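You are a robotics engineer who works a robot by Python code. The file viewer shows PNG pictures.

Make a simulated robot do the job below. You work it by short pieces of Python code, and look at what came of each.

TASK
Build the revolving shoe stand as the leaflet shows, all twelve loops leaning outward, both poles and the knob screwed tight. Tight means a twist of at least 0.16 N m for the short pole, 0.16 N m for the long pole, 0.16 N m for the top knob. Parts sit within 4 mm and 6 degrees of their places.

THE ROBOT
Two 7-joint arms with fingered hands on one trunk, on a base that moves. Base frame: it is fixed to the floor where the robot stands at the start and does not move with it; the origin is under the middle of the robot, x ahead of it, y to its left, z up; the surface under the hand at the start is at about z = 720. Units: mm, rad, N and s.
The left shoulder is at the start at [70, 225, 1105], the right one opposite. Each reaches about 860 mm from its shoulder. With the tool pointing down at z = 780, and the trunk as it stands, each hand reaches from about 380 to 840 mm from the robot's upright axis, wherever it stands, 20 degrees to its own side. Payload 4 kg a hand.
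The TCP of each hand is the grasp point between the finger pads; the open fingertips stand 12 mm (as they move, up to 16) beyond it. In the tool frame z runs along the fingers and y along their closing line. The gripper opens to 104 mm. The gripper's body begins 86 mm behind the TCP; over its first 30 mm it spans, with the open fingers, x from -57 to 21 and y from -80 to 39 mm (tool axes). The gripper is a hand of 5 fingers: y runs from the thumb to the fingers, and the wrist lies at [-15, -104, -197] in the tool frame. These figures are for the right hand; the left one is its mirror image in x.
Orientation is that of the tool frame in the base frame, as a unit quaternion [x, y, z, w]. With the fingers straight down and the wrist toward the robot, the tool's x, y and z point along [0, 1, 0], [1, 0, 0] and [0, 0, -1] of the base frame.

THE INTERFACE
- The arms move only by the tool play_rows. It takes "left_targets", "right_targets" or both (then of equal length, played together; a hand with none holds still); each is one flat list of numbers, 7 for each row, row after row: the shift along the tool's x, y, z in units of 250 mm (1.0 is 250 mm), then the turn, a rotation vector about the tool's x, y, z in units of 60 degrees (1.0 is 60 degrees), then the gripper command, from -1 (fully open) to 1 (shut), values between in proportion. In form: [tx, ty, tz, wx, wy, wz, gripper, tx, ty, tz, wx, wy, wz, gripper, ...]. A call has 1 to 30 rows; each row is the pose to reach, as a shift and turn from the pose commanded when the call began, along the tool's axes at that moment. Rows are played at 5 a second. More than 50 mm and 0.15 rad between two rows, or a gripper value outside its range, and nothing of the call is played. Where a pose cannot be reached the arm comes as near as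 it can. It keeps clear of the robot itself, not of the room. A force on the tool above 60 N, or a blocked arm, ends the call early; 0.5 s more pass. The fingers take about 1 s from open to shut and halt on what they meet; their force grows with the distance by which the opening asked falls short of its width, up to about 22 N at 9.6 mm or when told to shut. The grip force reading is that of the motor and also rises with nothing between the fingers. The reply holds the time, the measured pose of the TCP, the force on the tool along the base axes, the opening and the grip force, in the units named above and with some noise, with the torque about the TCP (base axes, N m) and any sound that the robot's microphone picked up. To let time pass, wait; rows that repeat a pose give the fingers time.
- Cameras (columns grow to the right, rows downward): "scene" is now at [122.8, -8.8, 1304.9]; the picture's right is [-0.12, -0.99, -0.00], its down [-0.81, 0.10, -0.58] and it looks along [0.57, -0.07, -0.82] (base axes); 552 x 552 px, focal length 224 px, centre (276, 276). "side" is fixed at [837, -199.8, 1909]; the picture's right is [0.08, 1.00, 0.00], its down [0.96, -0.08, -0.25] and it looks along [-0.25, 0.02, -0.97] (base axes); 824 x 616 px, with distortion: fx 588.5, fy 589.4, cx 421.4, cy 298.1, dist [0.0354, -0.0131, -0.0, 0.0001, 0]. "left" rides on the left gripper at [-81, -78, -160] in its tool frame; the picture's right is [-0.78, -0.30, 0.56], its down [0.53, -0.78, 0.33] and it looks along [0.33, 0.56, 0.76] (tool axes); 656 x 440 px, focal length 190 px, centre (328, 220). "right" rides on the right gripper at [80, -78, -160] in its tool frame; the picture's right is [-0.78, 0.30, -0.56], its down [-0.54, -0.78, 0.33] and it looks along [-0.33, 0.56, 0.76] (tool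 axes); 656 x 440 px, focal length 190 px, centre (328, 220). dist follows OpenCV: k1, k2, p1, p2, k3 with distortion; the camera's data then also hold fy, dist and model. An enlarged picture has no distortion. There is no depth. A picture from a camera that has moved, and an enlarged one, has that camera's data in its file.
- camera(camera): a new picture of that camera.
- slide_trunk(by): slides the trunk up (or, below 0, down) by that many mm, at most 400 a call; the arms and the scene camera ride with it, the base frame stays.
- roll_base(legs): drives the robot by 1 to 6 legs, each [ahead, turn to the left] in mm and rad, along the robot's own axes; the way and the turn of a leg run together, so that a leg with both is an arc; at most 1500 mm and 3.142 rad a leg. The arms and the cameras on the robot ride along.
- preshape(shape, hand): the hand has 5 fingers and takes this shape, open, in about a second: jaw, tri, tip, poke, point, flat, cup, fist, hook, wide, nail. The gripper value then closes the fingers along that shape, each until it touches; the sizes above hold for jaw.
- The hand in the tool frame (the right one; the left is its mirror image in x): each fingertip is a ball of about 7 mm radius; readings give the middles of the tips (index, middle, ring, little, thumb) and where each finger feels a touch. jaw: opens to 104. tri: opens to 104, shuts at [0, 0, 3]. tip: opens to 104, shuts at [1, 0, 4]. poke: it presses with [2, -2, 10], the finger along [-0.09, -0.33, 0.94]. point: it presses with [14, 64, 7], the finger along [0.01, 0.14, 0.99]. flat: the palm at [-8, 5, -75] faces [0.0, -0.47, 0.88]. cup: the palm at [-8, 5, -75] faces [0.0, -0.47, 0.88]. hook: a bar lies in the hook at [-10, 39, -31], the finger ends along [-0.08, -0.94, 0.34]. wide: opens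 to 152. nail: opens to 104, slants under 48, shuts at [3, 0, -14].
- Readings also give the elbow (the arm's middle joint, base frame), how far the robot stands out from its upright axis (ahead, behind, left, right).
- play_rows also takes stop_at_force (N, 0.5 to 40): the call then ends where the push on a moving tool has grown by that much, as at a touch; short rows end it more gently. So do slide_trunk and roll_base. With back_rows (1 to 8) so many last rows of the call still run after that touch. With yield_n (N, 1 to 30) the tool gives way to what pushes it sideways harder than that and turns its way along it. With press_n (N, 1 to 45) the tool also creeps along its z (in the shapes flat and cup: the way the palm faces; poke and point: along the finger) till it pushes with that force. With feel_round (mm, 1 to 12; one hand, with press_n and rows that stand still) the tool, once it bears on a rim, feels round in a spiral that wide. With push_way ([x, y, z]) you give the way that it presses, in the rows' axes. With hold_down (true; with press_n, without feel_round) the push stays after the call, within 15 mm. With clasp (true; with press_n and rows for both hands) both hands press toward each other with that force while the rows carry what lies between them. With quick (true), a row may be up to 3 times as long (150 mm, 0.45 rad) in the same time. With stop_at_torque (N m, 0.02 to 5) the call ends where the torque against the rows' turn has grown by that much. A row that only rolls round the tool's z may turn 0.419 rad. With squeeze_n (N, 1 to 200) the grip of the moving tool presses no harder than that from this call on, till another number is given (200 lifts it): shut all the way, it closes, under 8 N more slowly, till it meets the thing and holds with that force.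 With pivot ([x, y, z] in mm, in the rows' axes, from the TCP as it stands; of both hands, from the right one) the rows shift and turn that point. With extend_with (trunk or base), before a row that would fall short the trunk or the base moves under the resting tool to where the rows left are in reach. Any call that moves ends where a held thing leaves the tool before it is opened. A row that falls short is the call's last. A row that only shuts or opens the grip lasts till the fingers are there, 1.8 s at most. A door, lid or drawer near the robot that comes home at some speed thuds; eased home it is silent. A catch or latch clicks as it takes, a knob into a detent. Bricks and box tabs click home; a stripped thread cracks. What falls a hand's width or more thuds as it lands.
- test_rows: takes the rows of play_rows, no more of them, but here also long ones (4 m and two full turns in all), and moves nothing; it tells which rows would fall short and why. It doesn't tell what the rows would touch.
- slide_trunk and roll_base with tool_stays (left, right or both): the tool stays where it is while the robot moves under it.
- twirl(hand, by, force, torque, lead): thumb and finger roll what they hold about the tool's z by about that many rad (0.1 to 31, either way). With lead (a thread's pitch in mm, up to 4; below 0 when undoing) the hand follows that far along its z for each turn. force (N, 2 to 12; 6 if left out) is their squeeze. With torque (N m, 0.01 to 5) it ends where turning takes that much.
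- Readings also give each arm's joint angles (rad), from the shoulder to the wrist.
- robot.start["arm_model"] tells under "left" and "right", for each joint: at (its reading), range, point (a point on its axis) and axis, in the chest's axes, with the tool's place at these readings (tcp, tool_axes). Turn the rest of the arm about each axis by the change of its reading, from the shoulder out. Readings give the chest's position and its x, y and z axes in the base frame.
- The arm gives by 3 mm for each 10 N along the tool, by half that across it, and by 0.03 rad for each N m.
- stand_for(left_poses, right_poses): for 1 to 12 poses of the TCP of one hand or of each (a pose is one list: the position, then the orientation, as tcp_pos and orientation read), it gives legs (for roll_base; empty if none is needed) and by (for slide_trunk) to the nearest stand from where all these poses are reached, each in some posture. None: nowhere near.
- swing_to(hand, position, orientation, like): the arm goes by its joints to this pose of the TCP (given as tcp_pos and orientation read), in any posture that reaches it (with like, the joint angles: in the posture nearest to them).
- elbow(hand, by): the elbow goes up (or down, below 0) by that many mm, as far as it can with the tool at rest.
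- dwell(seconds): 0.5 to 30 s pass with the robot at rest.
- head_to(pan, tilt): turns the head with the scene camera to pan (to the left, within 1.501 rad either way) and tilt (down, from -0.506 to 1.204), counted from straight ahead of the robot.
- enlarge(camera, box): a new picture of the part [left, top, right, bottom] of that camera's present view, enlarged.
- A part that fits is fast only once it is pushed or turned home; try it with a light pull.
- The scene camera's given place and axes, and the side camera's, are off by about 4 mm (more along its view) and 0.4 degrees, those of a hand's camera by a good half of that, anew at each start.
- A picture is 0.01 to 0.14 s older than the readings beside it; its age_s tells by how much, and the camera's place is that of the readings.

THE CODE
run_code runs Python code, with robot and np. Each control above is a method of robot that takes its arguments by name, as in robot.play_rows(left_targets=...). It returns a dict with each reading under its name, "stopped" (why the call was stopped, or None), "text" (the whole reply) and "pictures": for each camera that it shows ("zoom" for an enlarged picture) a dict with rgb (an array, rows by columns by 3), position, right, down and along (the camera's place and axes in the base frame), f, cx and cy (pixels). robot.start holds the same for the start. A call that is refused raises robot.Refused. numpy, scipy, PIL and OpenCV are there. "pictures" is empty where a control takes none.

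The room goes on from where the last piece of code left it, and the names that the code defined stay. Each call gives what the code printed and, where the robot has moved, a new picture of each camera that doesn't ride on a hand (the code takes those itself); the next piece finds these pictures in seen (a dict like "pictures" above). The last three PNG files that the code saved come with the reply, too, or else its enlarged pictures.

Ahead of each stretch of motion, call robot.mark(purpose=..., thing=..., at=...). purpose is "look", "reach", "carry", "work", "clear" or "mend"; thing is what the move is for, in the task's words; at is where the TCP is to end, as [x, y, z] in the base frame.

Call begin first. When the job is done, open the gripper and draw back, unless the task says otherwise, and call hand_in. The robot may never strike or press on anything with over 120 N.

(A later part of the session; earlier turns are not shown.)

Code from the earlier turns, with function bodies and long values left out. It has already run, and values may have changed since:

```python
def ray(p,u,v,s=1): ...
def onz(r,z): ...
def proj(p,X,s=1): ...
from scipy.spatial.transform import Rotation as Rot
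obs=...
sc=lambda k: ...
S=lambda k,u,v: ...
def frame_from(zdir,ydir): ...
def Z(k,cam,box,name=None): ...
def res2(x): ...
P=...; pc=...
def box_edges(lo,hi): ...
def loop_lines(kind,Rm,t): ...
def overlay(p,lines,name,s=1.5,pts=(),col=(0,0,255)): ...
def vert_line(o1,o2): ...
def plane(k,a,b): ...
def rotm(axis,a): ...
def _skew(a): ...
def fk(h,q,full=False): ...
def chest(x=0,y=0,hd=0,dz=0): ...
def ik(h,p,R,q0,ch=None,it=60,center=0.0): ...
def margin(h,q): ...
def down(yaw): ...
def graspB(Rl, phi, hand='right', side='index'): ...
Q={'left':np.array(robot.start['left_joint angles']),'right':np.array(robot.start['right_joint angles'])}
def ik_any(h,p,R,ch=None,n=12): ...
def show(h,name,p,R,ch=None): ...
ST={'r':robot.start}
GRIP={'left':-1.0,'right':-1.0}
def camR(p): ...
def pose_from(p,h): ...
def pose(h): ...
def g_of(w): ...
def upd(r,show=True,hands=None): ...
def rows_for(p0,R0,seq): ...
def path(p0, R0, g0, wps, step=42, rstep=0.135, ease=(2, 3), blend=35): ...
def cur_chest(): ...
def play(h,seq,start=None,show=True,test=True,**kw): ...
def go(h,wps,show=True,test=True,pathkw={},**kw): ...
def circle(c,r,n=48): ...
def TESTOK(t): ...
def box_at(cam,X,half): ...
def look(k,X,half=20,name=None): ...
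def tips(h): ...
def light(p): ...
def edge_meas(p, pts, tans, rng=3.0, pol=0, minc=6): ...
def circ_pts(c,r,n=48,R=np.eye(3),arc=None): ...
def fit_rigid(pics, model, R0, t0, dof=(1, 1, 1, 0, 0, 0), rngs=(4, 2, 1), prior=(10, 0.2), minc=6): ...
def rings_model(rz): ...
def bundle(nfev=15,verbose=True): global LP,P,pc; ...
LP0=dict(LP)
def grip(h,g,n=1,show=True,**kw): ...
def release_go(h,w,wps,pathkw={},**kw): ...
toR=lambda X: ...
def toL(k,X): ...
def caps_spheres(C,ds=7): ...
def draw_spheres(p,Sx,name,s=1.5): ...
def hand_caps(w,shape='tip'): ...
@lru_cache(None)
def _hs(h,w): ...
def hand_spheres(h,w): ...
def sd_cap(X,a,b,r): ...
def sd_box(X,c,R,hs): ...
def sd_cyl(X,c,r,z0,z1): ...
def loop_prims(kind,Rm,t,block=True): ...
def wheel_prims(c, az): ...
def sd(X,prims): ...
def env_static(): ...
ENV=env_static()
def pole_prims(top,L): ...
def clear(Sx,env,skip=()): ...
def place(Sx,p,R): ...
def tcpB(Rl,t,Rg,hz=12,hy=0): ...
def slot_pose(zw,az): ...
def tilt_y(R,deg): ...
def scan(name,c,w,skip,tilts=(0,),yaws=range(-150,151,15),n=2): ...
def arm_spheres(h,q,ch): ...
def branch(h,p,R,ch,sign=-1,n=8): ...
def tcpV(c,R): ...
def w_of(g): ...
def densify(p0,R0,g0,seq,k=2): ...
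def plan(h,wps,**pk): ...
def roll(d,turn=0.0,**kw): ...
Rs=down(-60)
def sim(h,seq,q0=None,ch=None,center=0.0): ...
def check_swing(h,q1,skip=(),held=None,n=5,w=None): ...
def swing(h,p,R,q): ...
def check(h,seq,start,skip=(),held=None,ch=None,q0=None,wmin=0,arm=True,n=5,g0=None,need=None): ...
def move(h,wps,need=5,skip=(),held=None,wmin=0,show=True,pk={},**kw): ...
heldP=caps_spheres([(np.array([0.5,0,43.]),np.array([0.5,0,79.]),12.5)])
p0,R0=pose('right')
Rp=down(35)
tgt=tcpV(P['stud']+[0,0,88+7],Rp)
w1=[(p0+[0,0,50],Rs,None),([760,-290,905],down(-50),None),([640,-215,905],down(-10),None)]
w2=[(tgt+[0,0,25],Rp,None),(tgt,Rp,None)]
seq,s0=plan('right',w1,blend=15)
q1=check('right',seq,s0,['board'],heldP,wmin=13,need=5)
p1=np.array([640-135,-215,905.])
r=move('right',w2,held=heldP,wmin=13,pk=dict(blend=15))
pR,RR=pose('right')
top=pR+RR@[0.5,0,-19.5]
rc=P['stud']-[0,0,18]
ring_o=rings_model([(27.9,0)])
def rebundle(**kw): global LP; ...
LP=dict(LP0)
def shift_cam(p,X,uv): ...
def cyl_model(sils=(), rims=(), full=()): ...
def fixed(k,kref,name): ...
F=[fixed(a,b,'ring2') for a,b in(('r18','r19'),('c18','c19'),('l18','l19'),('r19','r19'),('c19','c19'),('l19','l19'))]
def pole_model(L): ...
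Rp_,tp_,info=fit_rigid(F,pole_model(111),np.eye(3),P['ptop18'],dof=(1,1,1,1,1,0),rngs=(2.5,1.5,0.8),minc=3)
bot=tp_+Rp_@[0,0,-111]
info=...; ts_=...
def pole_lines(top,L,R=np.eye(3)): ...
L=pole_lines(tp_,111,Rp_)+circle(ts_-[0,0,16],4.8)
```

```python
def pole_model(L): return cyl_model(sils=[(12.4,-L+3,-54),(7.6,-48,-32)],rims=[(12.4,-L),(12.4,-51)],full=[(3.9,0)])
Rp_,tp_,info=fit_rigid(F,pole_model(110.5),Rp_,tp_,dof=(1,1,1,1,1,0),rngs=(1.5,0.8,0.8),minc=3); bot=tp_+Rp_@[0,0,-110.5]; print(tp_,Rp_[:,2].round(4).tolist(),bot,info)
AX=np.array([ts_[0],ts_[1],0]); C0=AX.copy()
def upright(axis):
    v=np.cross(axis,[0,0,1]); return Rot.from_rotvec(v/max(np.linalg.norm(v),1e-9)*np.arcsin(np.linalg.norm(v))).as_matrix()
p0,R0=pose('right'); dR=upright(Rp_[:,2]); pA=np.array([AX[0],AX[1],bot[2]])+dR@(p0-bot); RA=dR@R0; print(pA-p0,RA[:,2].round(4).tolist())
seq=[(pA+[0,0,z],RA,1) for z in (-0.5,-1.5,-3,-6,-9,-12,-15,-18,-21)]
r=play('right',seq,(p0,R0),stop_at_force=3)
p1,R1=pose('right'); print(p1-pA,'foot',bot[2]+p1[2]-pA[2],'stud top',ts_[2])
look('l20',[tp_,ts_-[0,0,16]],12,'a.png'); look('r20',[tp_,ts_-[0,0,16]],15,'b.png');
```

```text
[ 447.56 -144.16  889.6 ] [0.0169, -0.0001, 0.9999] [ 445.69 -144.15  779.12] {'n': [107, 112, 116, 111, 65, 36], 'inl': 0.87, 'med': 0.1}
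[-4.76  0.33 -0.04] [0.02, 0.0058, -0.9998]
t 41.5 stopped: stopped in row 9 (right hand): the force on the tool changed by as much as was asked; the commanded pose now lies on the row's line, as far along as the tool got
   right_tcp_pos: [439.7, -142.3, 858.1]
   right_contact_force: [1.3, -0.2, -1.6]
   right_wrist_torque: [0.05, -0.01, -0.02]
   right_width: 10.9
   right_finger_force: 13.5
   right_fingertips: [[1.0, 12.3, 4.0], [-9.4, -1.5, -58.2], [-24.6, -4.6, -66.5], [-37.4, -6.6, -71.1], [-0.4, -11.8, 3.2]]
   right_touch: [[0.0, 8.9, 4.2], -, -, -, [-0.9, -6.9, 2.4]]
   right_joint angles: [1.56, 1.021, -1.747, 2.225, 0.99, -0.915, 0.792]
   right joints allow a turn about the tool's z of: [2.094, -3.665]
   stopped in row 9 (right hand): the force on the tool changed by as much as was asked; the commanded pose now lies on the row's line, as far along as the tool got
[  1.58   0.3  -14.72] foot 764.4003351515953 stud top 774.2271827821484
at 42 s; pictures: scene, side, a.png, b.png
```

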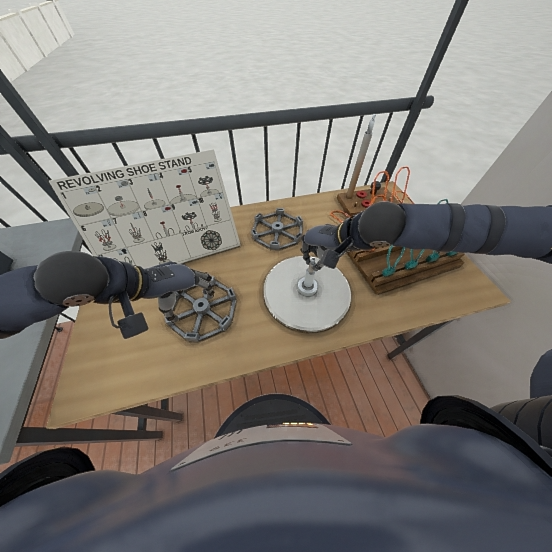

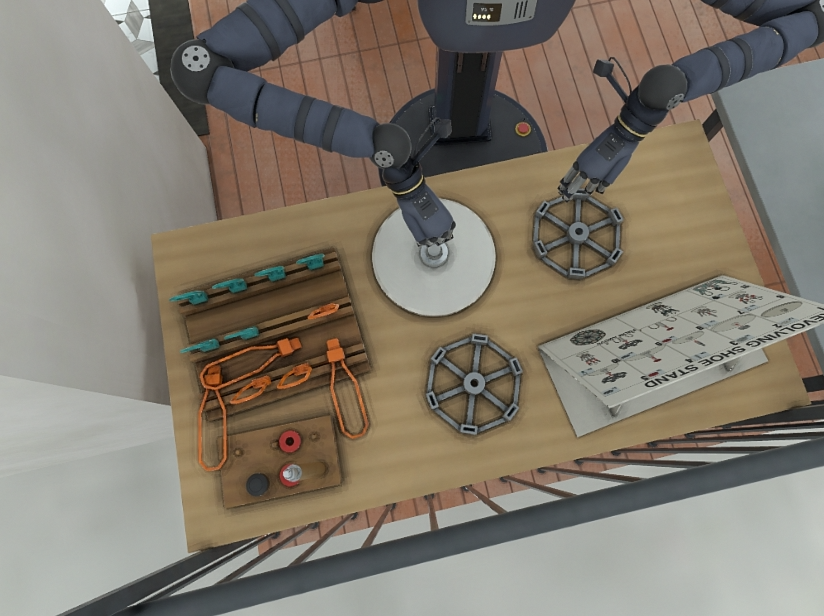

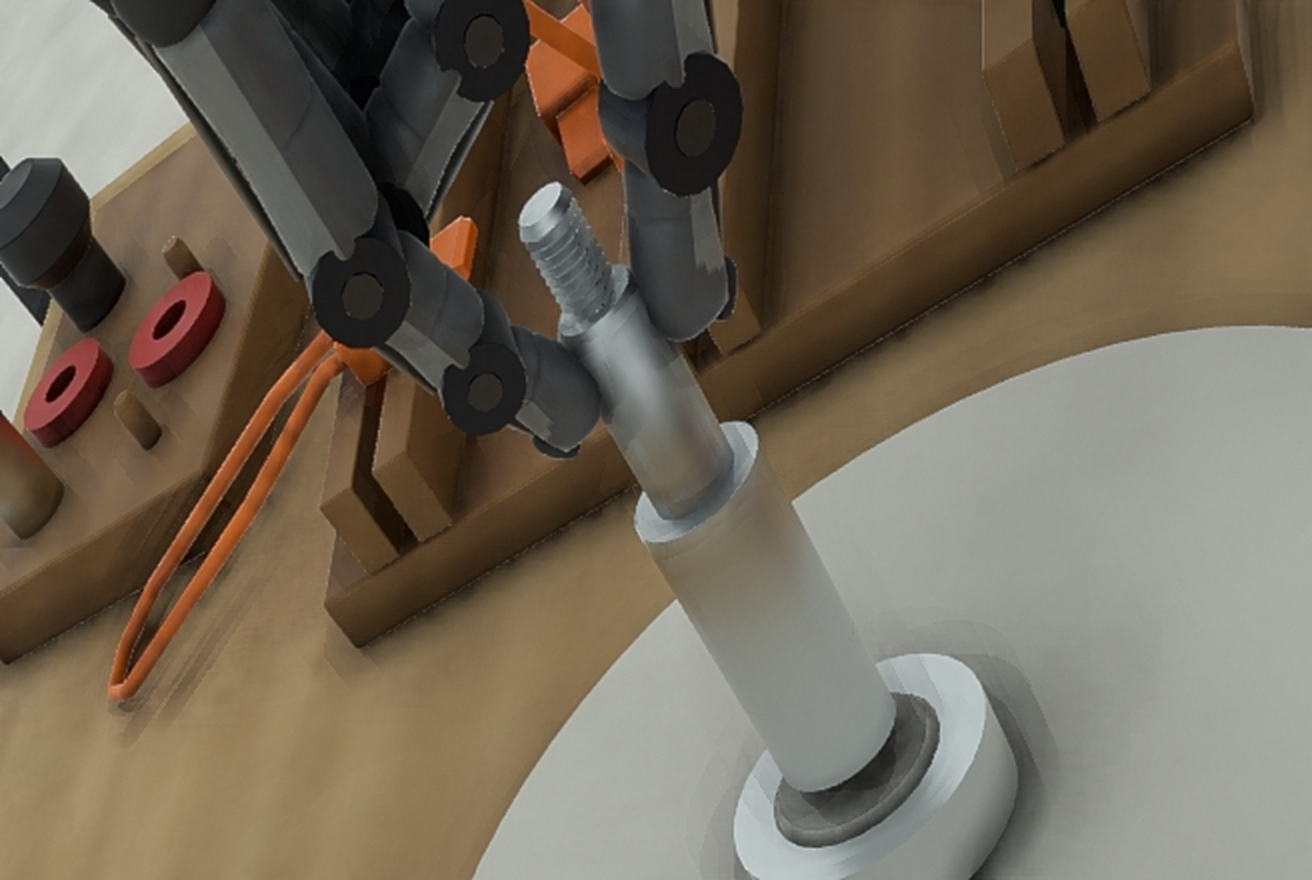

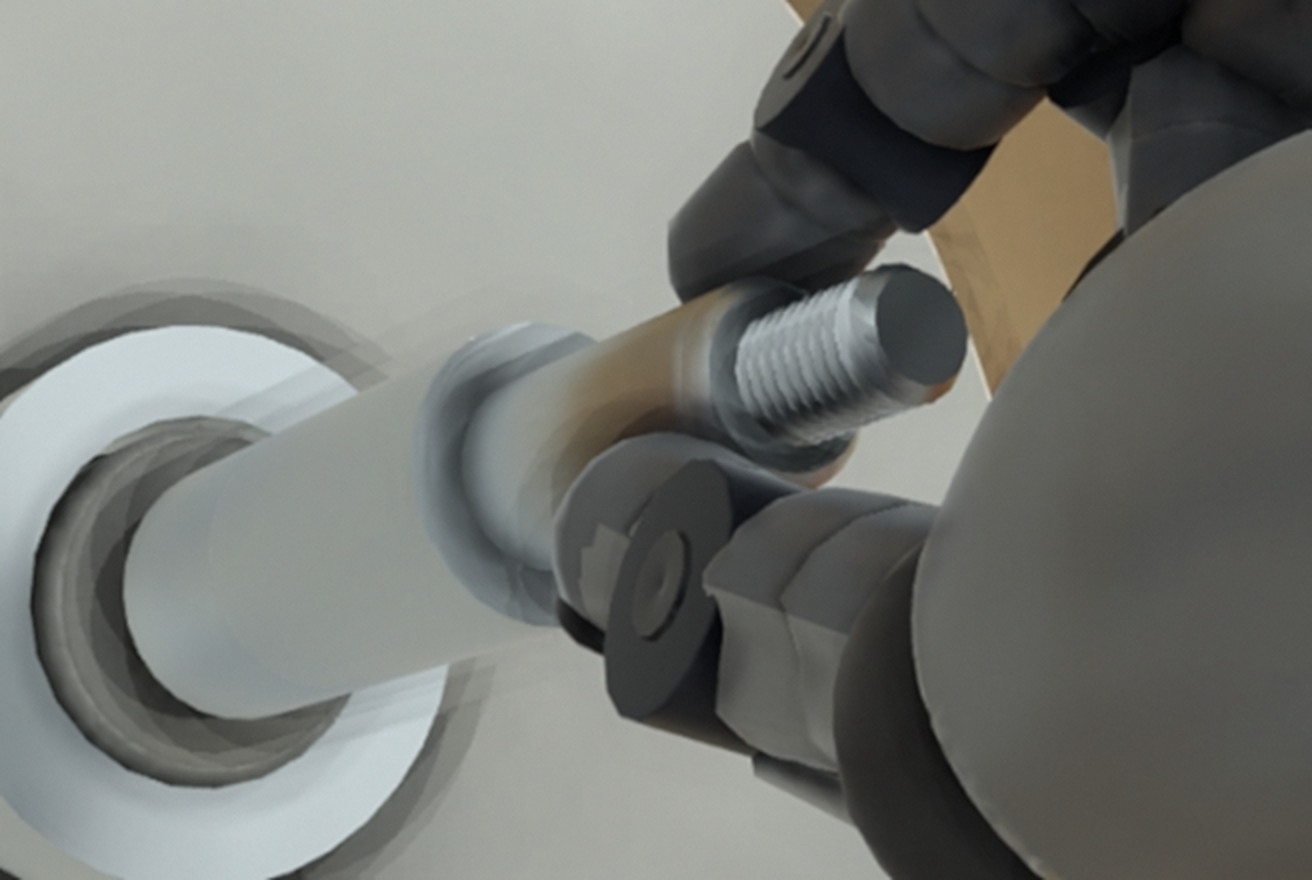

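```python
robot.mark(purpose='work',thing='short pole',at=(p1-[0,0,6]).round().tolist())
r=upd(robot.twirl(hand='right',by=30,force=8,torque=0.24,lead=1.5),True,['right'])
p2,R2=pose('right'); print(p2-p1, Rot.from_matrix(R1.T@R2).as_rotvec())
def pole_now(top,L,cs='rcl',name=True):
    F=[look(c+'_p',[top,top-[0,0,L]],{'r':15,'c':8,'l':12,'s':20}[c]) for c in cs]
    R_,t_,info=fit_rigid(F,pole_model(L),np.eye(3),top,dof=(1,1,1,1,1,0),rngs=(4,2,1),minc=3); print('pole top',t_,'axis',R_[:,2].round(4).tolist(),'foot',t_+R_@[0,0,-L],info)
    if name:
        for p,n in zip(F[:3],'abc'): overlay(p,pole_lines(t_,L,R_),n+'.png',2)
    return R_,t_
R_,t_=pole_now(AX+[0,0,tp_[2]+p2[2]-pA[2]],110.5,'rl')
```

```text
t 120.5 stopped: the grip shut on nothing
   right_tcp_pos: [444.0, -156.4, 852.1]
   right_contact_force: [-0.5, -2.1, 0.7]
   right_mean force: [-1.23, -2.13, 0.47]
   right_wrist_torque: [0.02, -0.02, 0.0]
   right_width: 0.2
   right_finger_force: 5.7
   right_fingertips: [[1.9, 1.7, 4.1], [-7.4, -1.4, -58.2], [-25.2, -4.0, -65.3], [-37.3, -4.9, -70.0], [-5.0, -4.6, 2.2]]
   right_joint angles: [1.415, 0.728, -1.6, 2.222, 0.789, -1.782, 1.937]
   fingers rolled: 23.44
   strokes: 29
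   stopped: the grip shut on nothing
[  4.65 -13.36  -5.54] [0.  0.  1.1]
pole top [ 443.38 -144.15  868.1 ] axis [0.0064, -0.0031, 1.0] foot [ 442.68 -143.81  757.6 ] {'n': [111, 119], 'inl': 0.75, 'med': 0.22}
at 121 s; pictures: scene, side, a.png, b.png
```

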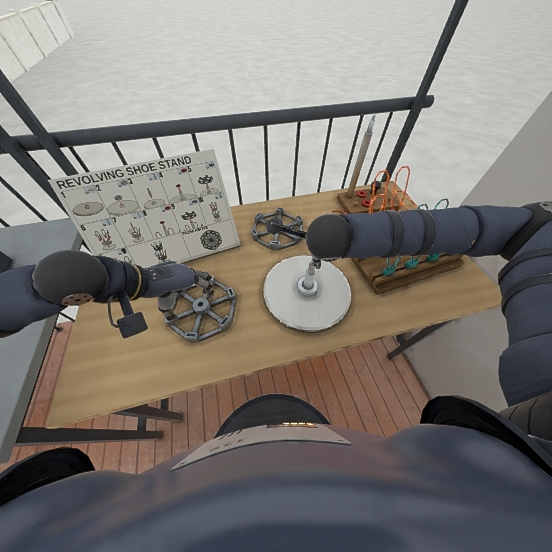

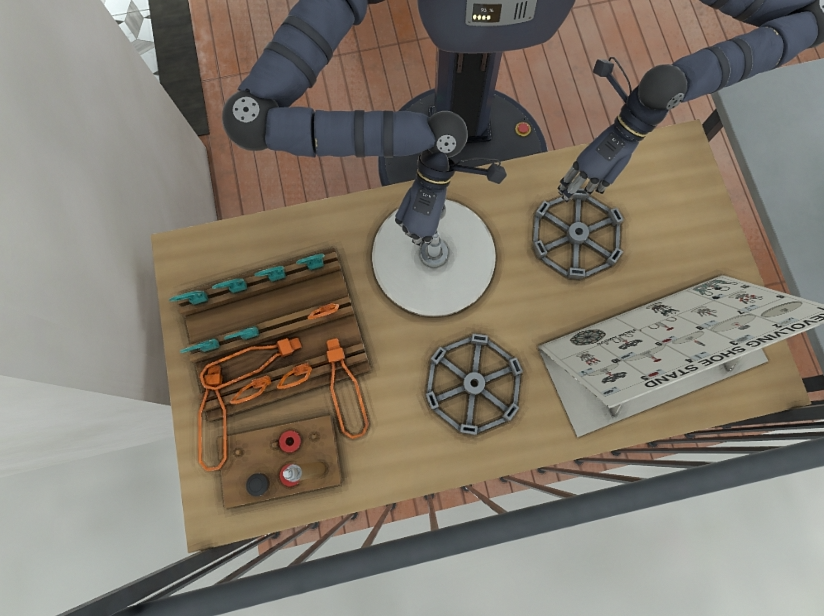

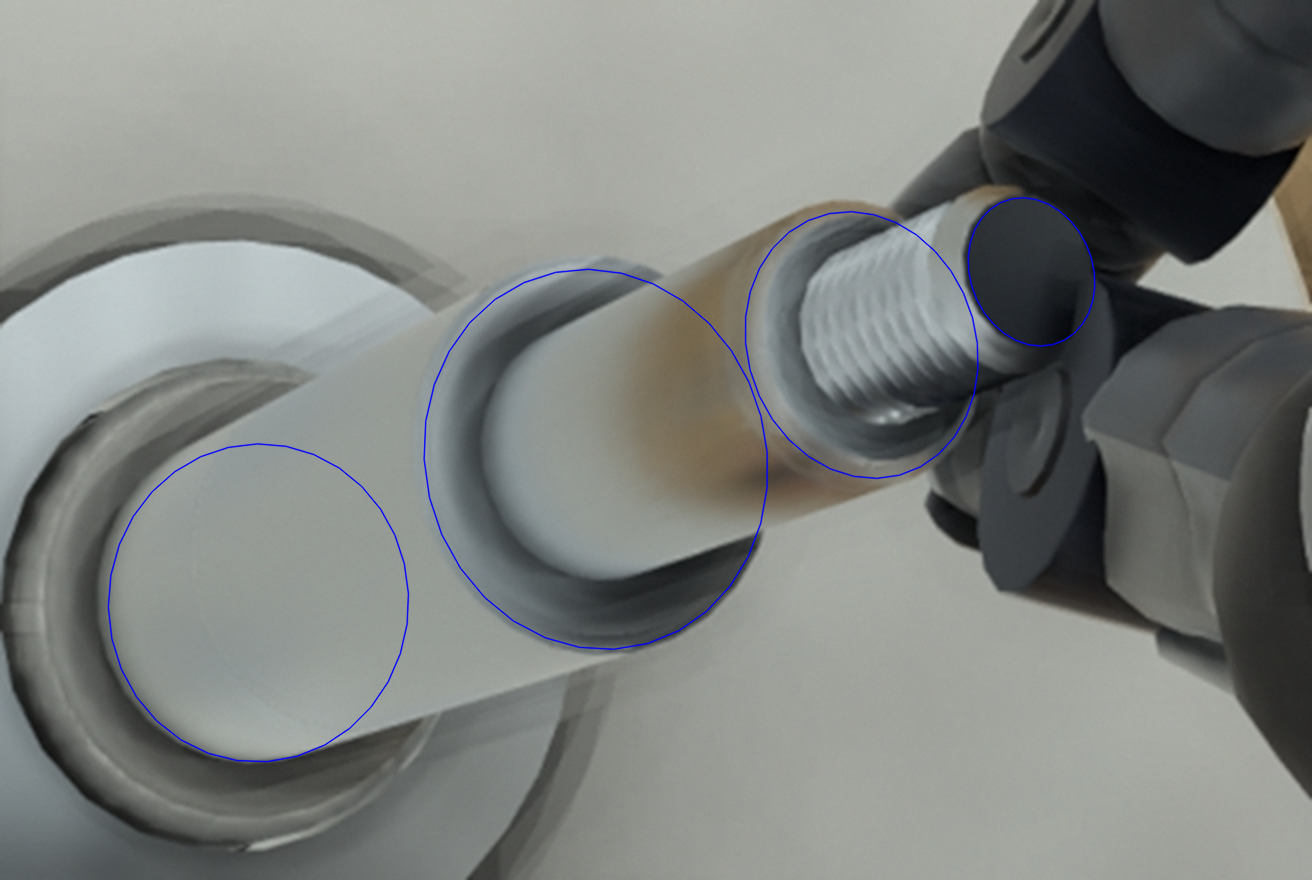

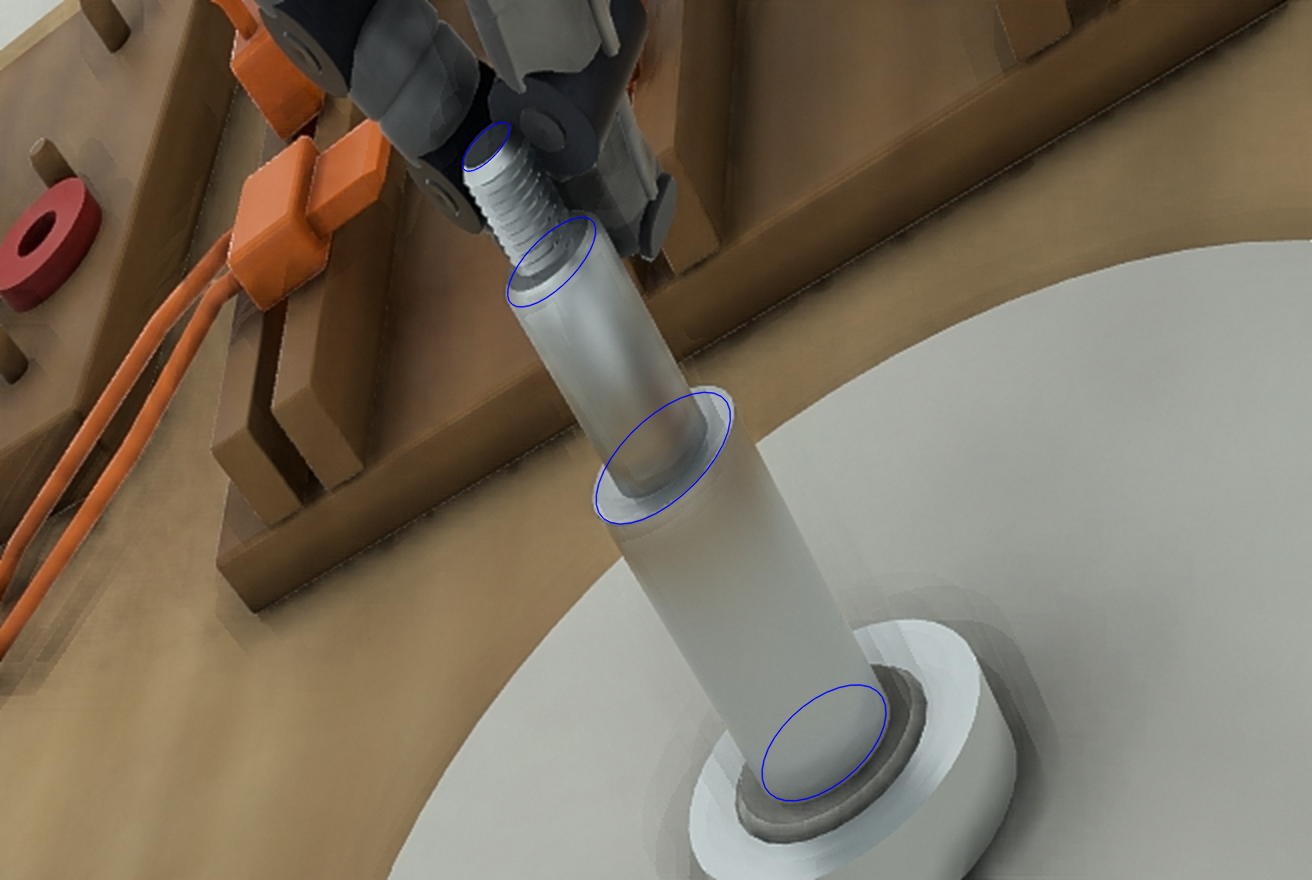

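```python
TOP1=np.array([AX[0]+0.3,AX[1]-0.2,868.3]); print(R2.T@(TOP1-p2))
robot.mark(purpose='mend',thing='short pole',at=(TOP1-[0,0,57]).round().tolist())
upd(robot.preshape(shape='tri',hand='right'),True,['right']); GRIP['right']=-1.0
Rt=down(0); pt=TOP1-[0,0,57]-Rt@[0,-1.0,0]
p0,R0=pose('right')
r=go('right',[(TOP1-[0,0,28],down(-15),g_of(70)),(pt,Rt,g_of(48))],pathkw=dict(step=20,blend=8),show=False); print(r['stopped'],r['right_contact_force'],pose('right')[0]-pt)
if not r['stopped']: r=grip('right',1,squeeze_n=22)
look('r_p',[TOP1,TOP1-[0,0,110]],25,'a.png'); look('l_p',[TOP1,TOP1-[0,0,110]],18,'b.png');
```

```text
[  9.53  -8.21 -17.42]
t 121.5 stopped: None
   right_tcp_pos: [443.7, -155.9, 852.0]
   right_contact_force: [0.0, 1.4, 0.7]
   right_wrist_torque: [-0.01, 0.01, 0.0]
   right_width: 95.2
   right_finger_force: 0.1
   right_fingertips: [[8.0, 54.6, 3.6], [-8.3, 54.7, 4.5], [-24.9, -5.6, -59.7], [-37.6, -8.3, -63.9], [0.6, -54.8, 3.0]]
   right_joint angles: [1.415, 0.728, -1.6, 2.222, 0.789, -1.782, 1.937]
None [0.5, 0.4, 0.0] [-0.19 -0.61 -0.04]
t 126.6 stopped: None
   right_tcp_pos: [444.5, -143.8, 813.6]
   right_contact_force: [-0.1, -1.4, -0.7]
   right_mean force: [0.19, -0.06, 0.07]
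   right_wrist_torque: [0.05, -0.03, -0.05]
   right_width: 16.8
   right_finger_force: 15.5
   right_fingertips: [[9.4, 12.8, 4.7], [-9.2, 13.4, 3.6], [-25.0, -6.3, -56.7], [-36.6, -8.8, -63.2], [0.1, -19.1, 2.5]]
   right_touch: [[7.7, 8.7, 4.1], [-6.6, 9.2, 2.8], -, -, [0.3, -14.2, 3.7]]
   right_joint angles: [1.363, 0.846, -1.698, 2.238, 0.628, -1.375, 1.534]
   right joints allow a turn about the tool's z of: [1.571, -4.189]
at 127 s; pictures: scene, side, a.png, b.png
```

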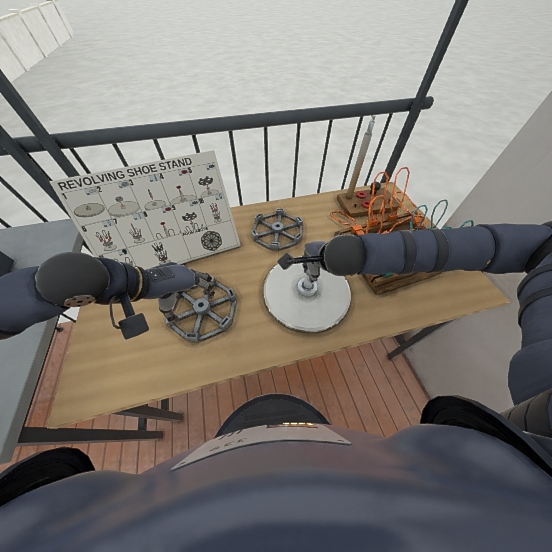

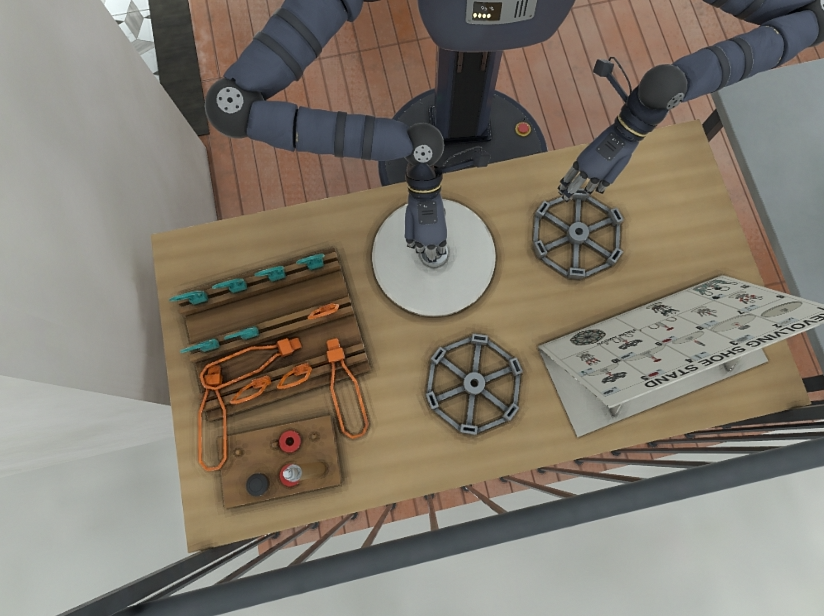

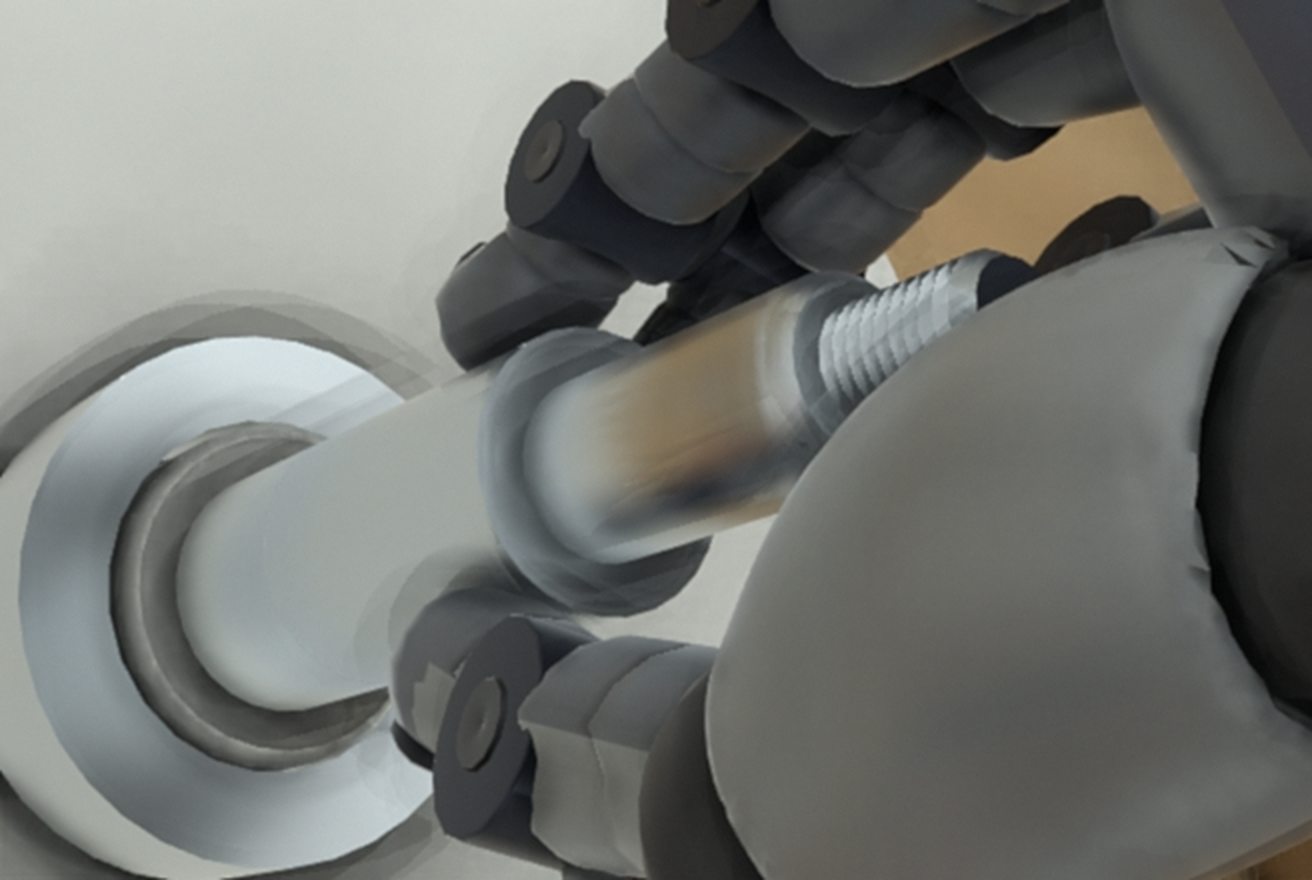

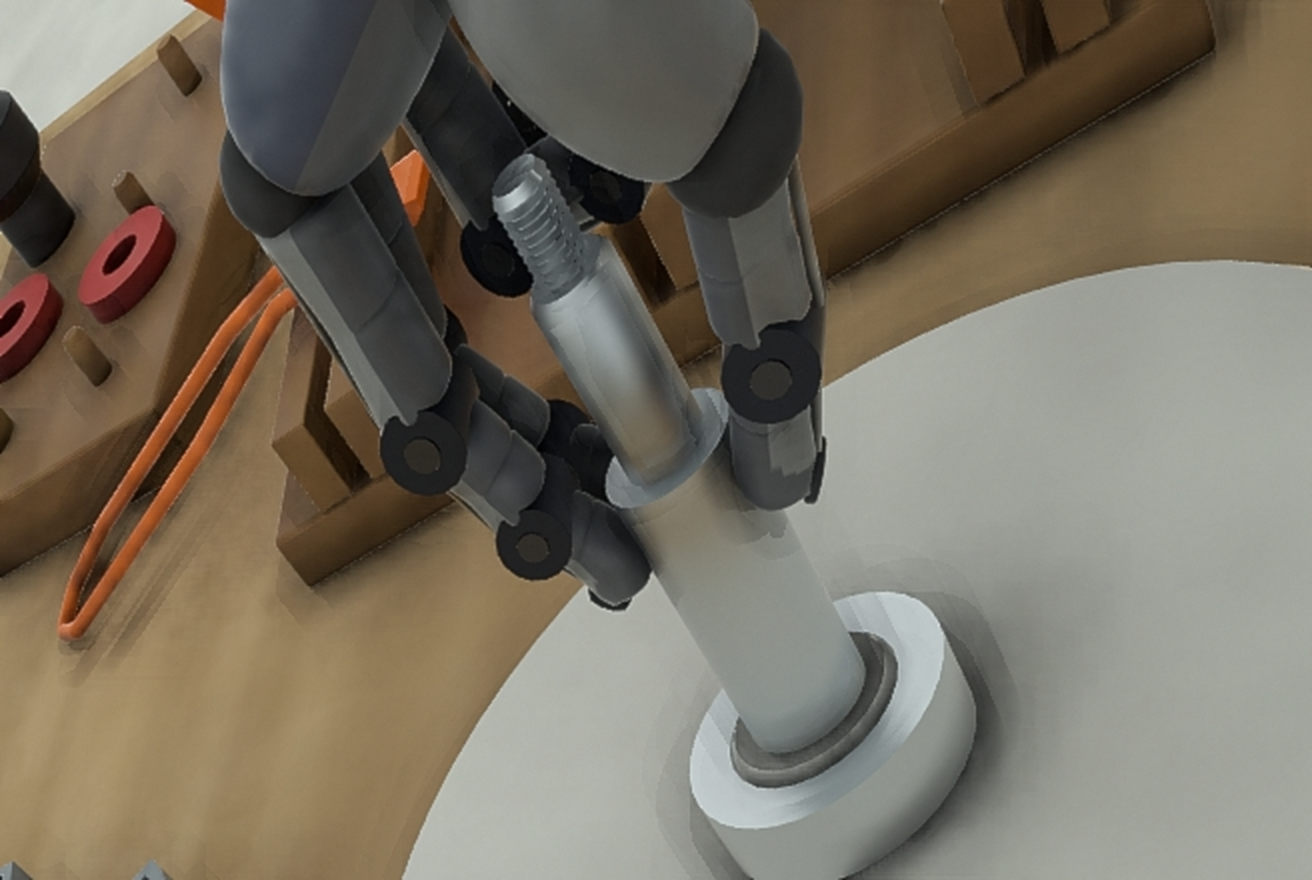

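```python
def turn_seq(p0,R0,axis_pt,angles,g=1,dz=0.0):
    # angles: clockwise from above, rad
    out=[]
    for a in angles:
        Rz=rotm([0,0,1],-a); c=np.array([axis_pt[0],axis_pt[1],p0[2]]); out.append((c+Rz@(p0-c)-[0,0,dz*a/(2*np.pi)],Rz@R0,g))
    return out
robot.mark(purpose='work',thing='short pole',at=pose('right')[0].round().tolist())
p0,R0=pose('right')
r=play('right',turn_seq(p0,R0,TOP1,np.arange(1,16)*0.04),(p0,R0),stop_at_torque=0.25)
p1,R1=pose('right'); print(Rot.from_matrix(R0.T@R1).as_rotvec(),p1-p0)
```

```text
t 130.6 stopped: stopped in row 12 (right hand): the torque grew by the amount asked; the commanded pose is now the measured one
   right_tcp_pos: [443.3, -143.6, 812.8]
   right_contact_force: [0.1, -0.3, 0.3]
   right_wrist_torque: [0.01, 0.0, 0.23]
   right_width: 13.1
   right_finger_force: 22.0
   right_fingertips: [[8.0, 12.9, 4.3], [-9.9, 13.0, 2.9], [-26.2, -4.5, -65.1], [-36.9, -4.7, -70.1], [-1.9, -17.3, 3.6]]
   right_touch: [[5.9, 10.2, 4.6], [-6.9, 8.6, 4.5], -, -, [-1.3, -13.3, 3.2]]
   right_joint angles: [1.33, 0.702, -1.648, 2.19, 0.675, -1.712, 1.904]
   right joints allow a turn about the tool's z of: [1.222, -4.538]
   stopped in row 12 (right hand): the torque grew by the amount asked; the commanded pose is now the measured one
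[0.01 0.   0.42] [-1.09 -1.03  1.1 ]
at 131 s; pictures: scene, side
```

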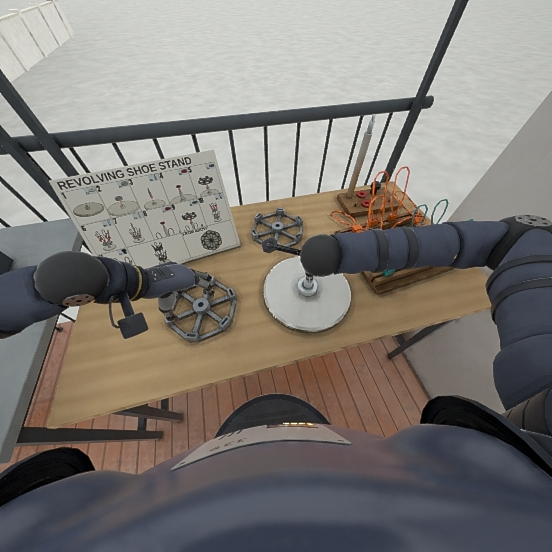

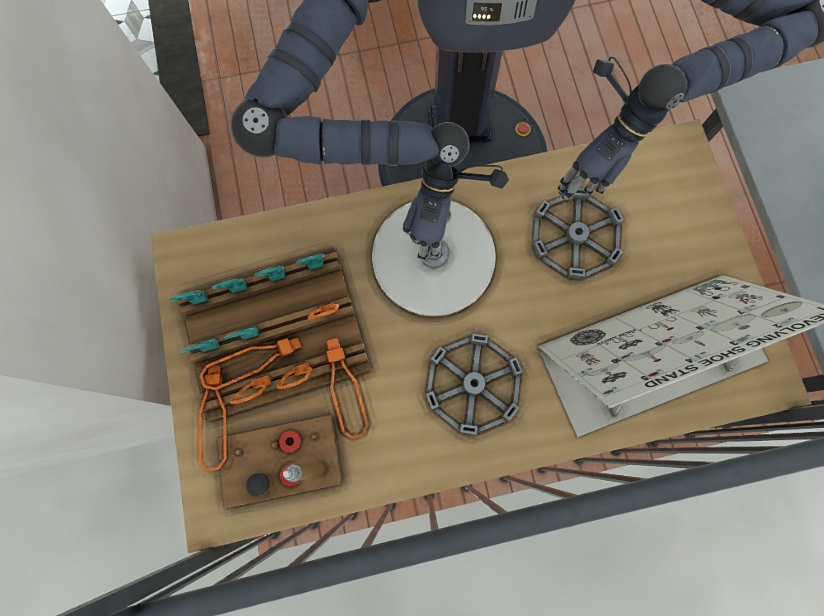

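```python
ENV['pole1']=pole_prims(TOP1,110.5)
ENV['long']=pole_prims(P['longtop'],291); ENV['pegs']=[('cyl',P['peg1'],4.5,742,P['peg1'][2]),('cyl',P['peg2'],4.5,742,P['peg2'][2]),('cyl',P['shorttop'],4.5,742,P['peg2'][2])]
ENV.update(env_static())
for n in LP: ENV[n]=loop_prims(*LP[n])
ENV['knob']=[('cyl',P['knobtop'],20,P['knobtop'][2]-25,P['knobtop'][2]),('cyl',P['knobtop'],11,742,P['knobtop'][2]-25)]
print(P['washer1'],P['bc1'],P['peg2'])
best=[]
for yaw in range(-65,-20,5):
    for tl in(-5,-10,-15,-20):
        R=tilt_y(down(yaw),tl); p=tcpV(P['washer1']-[0,0,1.5],R)
        c=[clear(place(hand_spheres('right',52),p+[0,0,z],R),ENV,['board'])[0] for z in(0,20,50,100)]
        best.append((min(c)[0],yaw,tl,c))
for b in sorted(best,reverse=True)[:8]: print(b)
```

```text
[ 799.98 -452.4   750.99] [ 756.83 -374.04  741.42] [ 803.2  -479.34  758.75]
(12.9, -35, -20, [(12.9, 'long'), (12.9, 'long'), (12.9, 'long'), (12.9, 'long')])
(11.9, -30, -20, [(11.9, 'O2'), (12.0, 'O2'), (12.2, 'long'), (12.2, 'long')])
(11.1, -40, -15, [(11.1, 'pegs'), (13.7, 'pegs'), (20.4, 'long'), (20.4, 'long')])
(11.0, -40, -20, [(11.0, 'pegs'), (12.9, 'long'), (12.9, 'long'), (12.9, 'long')])
(8.7, -45, -15, [(8.7, 'pegs'), (11.6, 'pegs'), (20.1, 'long'), (20.1, 'long')])
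(8.7, -45, -20, [(8.7, 'pegs'), (11.6, 'pegs'), (12.3, 'long'), (12.3, 'long')])
(7.1, -45, -10, [(7.1, 'O2'), (9.2, 'O2'), (16.5, 'O2'), (28.2, 'long')])
(6.4, -50, -10, [(6.4, 'pegs'), (9.7, 'pegs'), (21.3, 'O2'), (27.6, 'long')])
at 131 s; pictures: none, as the robot has not moved
```

```python
Rw=tilt_y(down(-40),-15); pw=tcpV(P['washer1']-[0,0,2.5],Rw)
p0,R0=pose('right'); pm=np.array([620,-280,1000.])
w1=[(p0+[0,0,85],None,None),(pm,Rw,None)]
w2=[([pw[0]-20,pw[1]+10,1000],Rw,g_of(70)),(pw+[0,0,180],Rw,g_of(54)),(pw+[0,0,30],Rw,None)]
seq=path(p0,R0,g_of(50),w1,blend=20); q1=check('right',seq,(p0,R0),['pole1'],g0=g_of(50),need=10)
p1=pm+[160,0,0]; check('right',path(p1,Rw,-1,w2),(p1,Rw),ch=chest(133,0,0,0),q0=q1,g0=-1)
```

```text
11 rows; ik err 0.0 margin 0.16 j 6 | ['hand-base:49.3@0', 'hand-O1:75.1@8', 'hand-table:87.5@0', 'hand-O2:124.4@10', 'hand-T1:157.1@0'] q [ 1.72  0.57 -1.53  1.33  0.97 -1.83  1.24]
12 rows; ik err 0.0 margin 0.19 j 6 | ['hand-long:16.1@3', 'hand-O2:16.6@11', 'hand-pegs:19.6@11', 'hand-knob:20.4@11', 'arm-O2:25.0@11'] q [ 1.37  0.75 -1.63  1.07  0.82 -1.25  1.15]
at 131 s; pictures: none, as the robot has not moved
```

```python
print(check('right',path(p1,Rw,-1,w2+[(pw,Rw,None)]),(p1,Rw),['board'],ch=chest(133,0,0,0),q0=q1,g0=-1,n=7))
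robot.mark(purpose='clear',thing='short pole',at=pm.round().tolist())
r=release_go('right',50,w1,pathkw=dict(blend=20),show=False); print(r['stopped'])
robot.mark(purpose='reach',thing='red washer',at=pw.round().tolist())
upd(robot.preshape(shape='tip',hand='right'),False); GRIP['right']=-1.0
roll(160)
r=move('right',w2,need=8)
look('r_p',[P['washer1']],55); look('c_p',[P['washer1']],12); look('s_p',[P['washer1']],30)
wm=rings_model([(20,0),(8.2,0)])
for k in ['r_p','c_p']:
    print(k,fit_rigid([pc[k]],wm,np.eye(3),P['washer1'],dof=(1,1,0,0,0,0),rngs=(3,2,1))[1:])
tp=tips('right'); overlay(pc['r_p'],circle(P['washer1'],20)+circle(P['washer1'],8.2)+circle(P['washer1']-[0,0,9],20),'a.png',2,pts=tp); overlay(pc['c_p'],circle(P['washer1'],20)+circle(P['washer1']-[0,0,9],20),'b.png',2,pts=tp)
```

```text
13 rows; ik err 0.0 margin 0.19 j 6 | ['arm-O2:4.6@12', 'hand-pegs:11.7@11', 'hand-O2:13.7@12', 'arm-O1:15.5@12', 'hand-long:15.9@3', 'hand-knob:16.9@11', 'hand-table:20.4@12'] q [ 1.32  0.72 -1.64  1.01  0.8  -1.19  1.17]
[ 1.32  0.72 -1.64  1.01  0.8  -1.19  1.17]
None
rolled None [135.7, 0.7, 0.0] [130.6, 0.1, 1106.8]
12 rows; ik err 0.0 margin 0.18 j 6 | ['hand-long:16.0@3', 'hand-O2:16.6@11', 'hand-pegs:19.6@11', 'hand-knob:20.4@11', 'arm-O2:24.9@11'] q [ 1.35  0.74 -1.61  1.05  0.81 -1.25  1.14]
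t 141.7 stopped: None
   right_tcp_pos: [798.0, -451.0, 783.4]
   right_contact_force: [-0.8, 0.3, 0.4]
   right_wrist_torque: [-0.01, 0.01, 0.04]
   right_width: 52.2
   right_finger_force: 0.2
   right_fingertips: [[0.0, 34.1, 4.0], [-9.6, -4.1, -46.6], [-24.8, -7.1, -55.5], [-36.3, -8.2, -62.0], [0.0, -34.1, 3.5]]
   right_joint angles: [1.353, 0.759, -1.599, 1.087, 0.799, -1.269, 1.148]
   right joints allow a turn about the tool's z of: [0.873, -1.396]
r_p (array([ 797.68, -452.69,  750.99]), {'n': [96], 'inl': 0.99, 'med': 0.09})
c_p (array([ 799.55, -452.23,  750.99]), {'n': [81], 'inl': 0.68, 'med': 0.18})
at 142 s; pictures: scene, side, a.png, b.png
```

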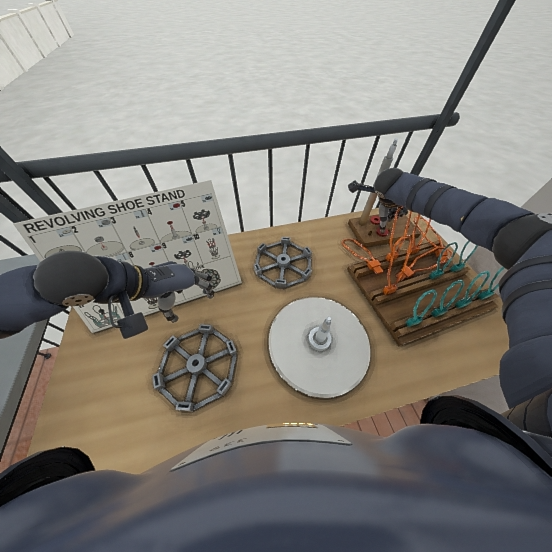

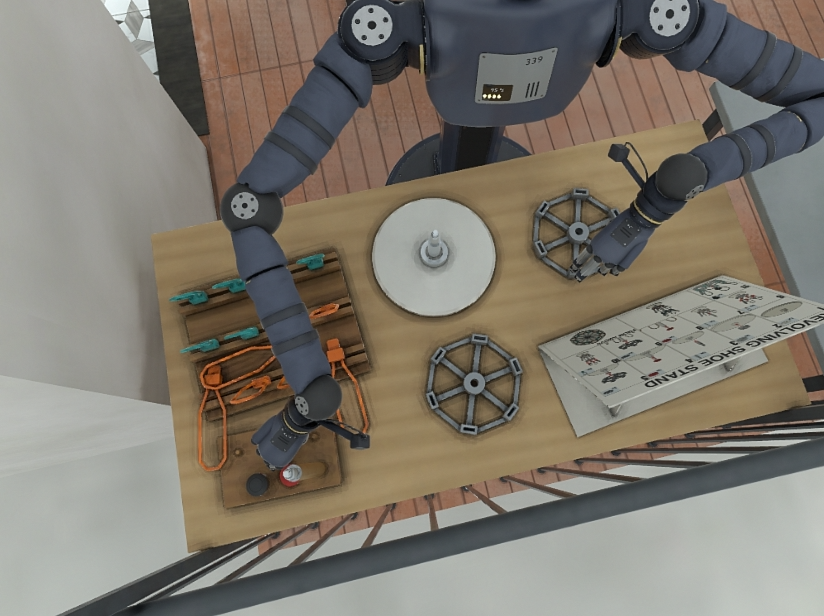

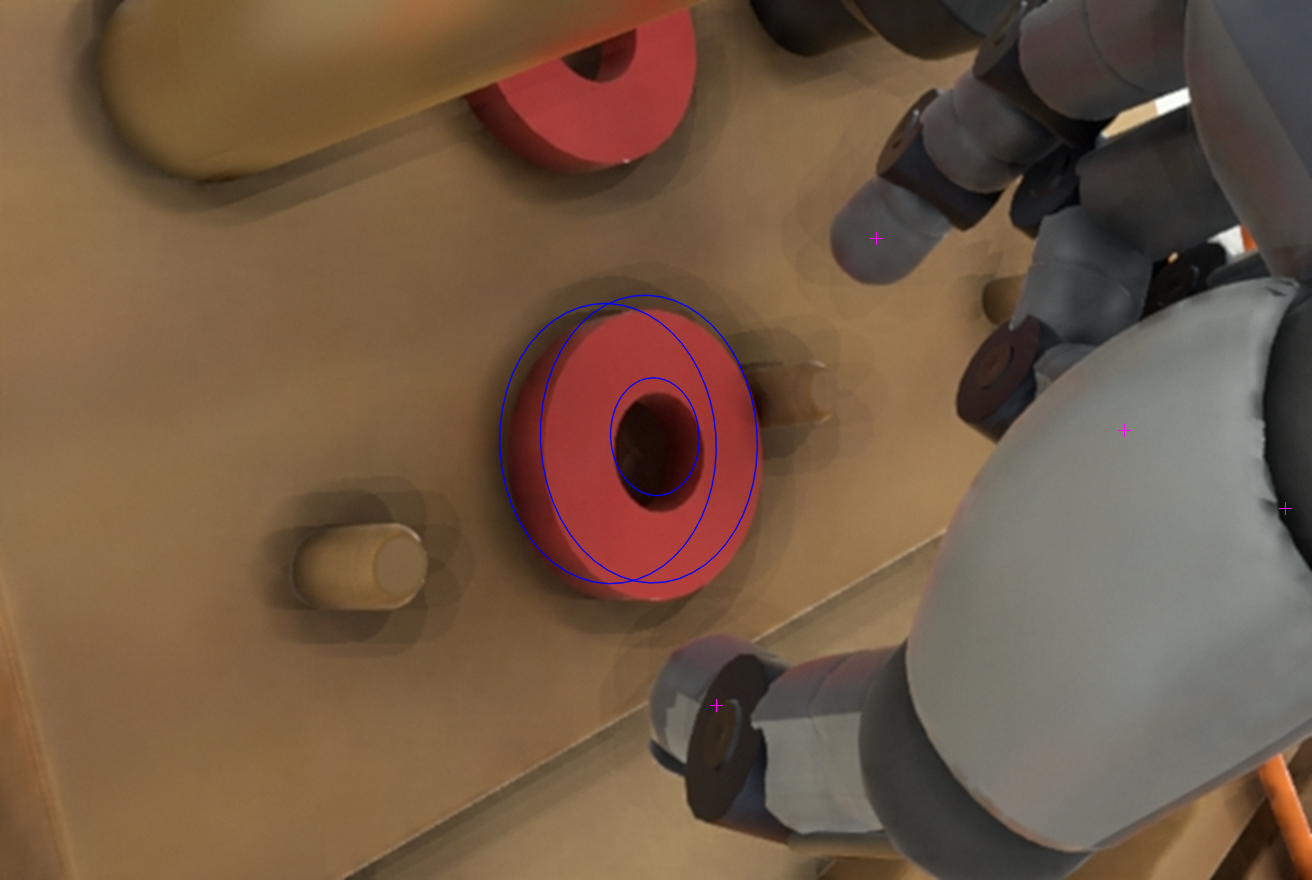

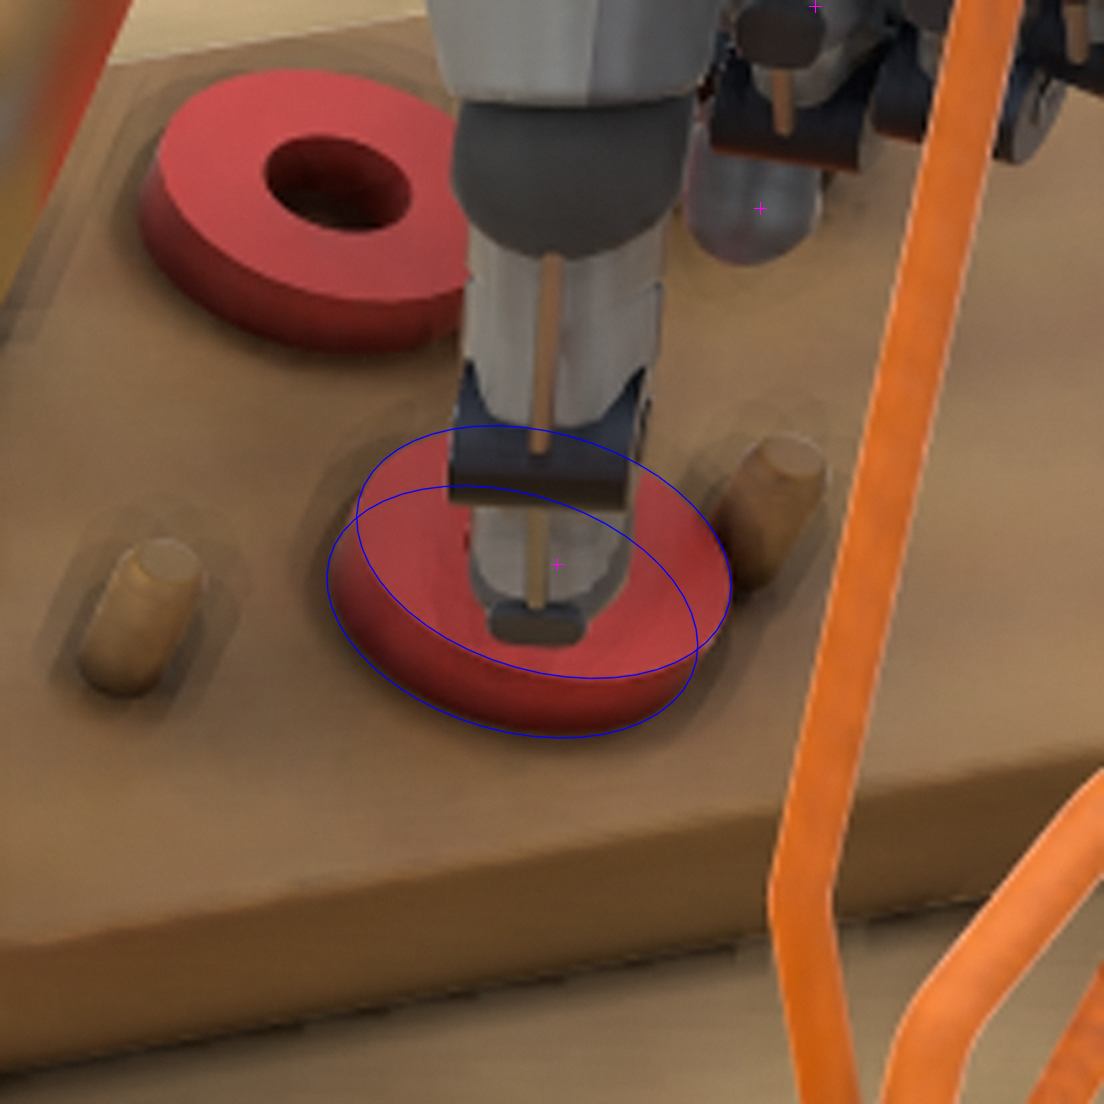

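```python
look('l_p',[LP['O2'][2]+[40,0,170],LP['O1'][2]+[40,0,170],[760,-345,1000]],25)
Sx=np.r_[arm_spheres('right',Q['right'],cur_chest()),place(hand_spheres('right',52),*pose('right'))[-30:]]
draw_spheres(pc['l_p'],Sx,'a.png',2)
Z('s_p','side',[190,160,400,470]); draw_spheres(pc['s_p'],Sx,'b.png',1.5)
print(cur_chest()[1]@fk('right',Q['right'],True)[2][3]+cur_chest()[0],ST['r']['right_elbow'])
```

```text
[ 451.75 -436.27 1049.46] [449.6, -436.6, 1048.8]
at 142 s; pictures: a.png, b.png
```

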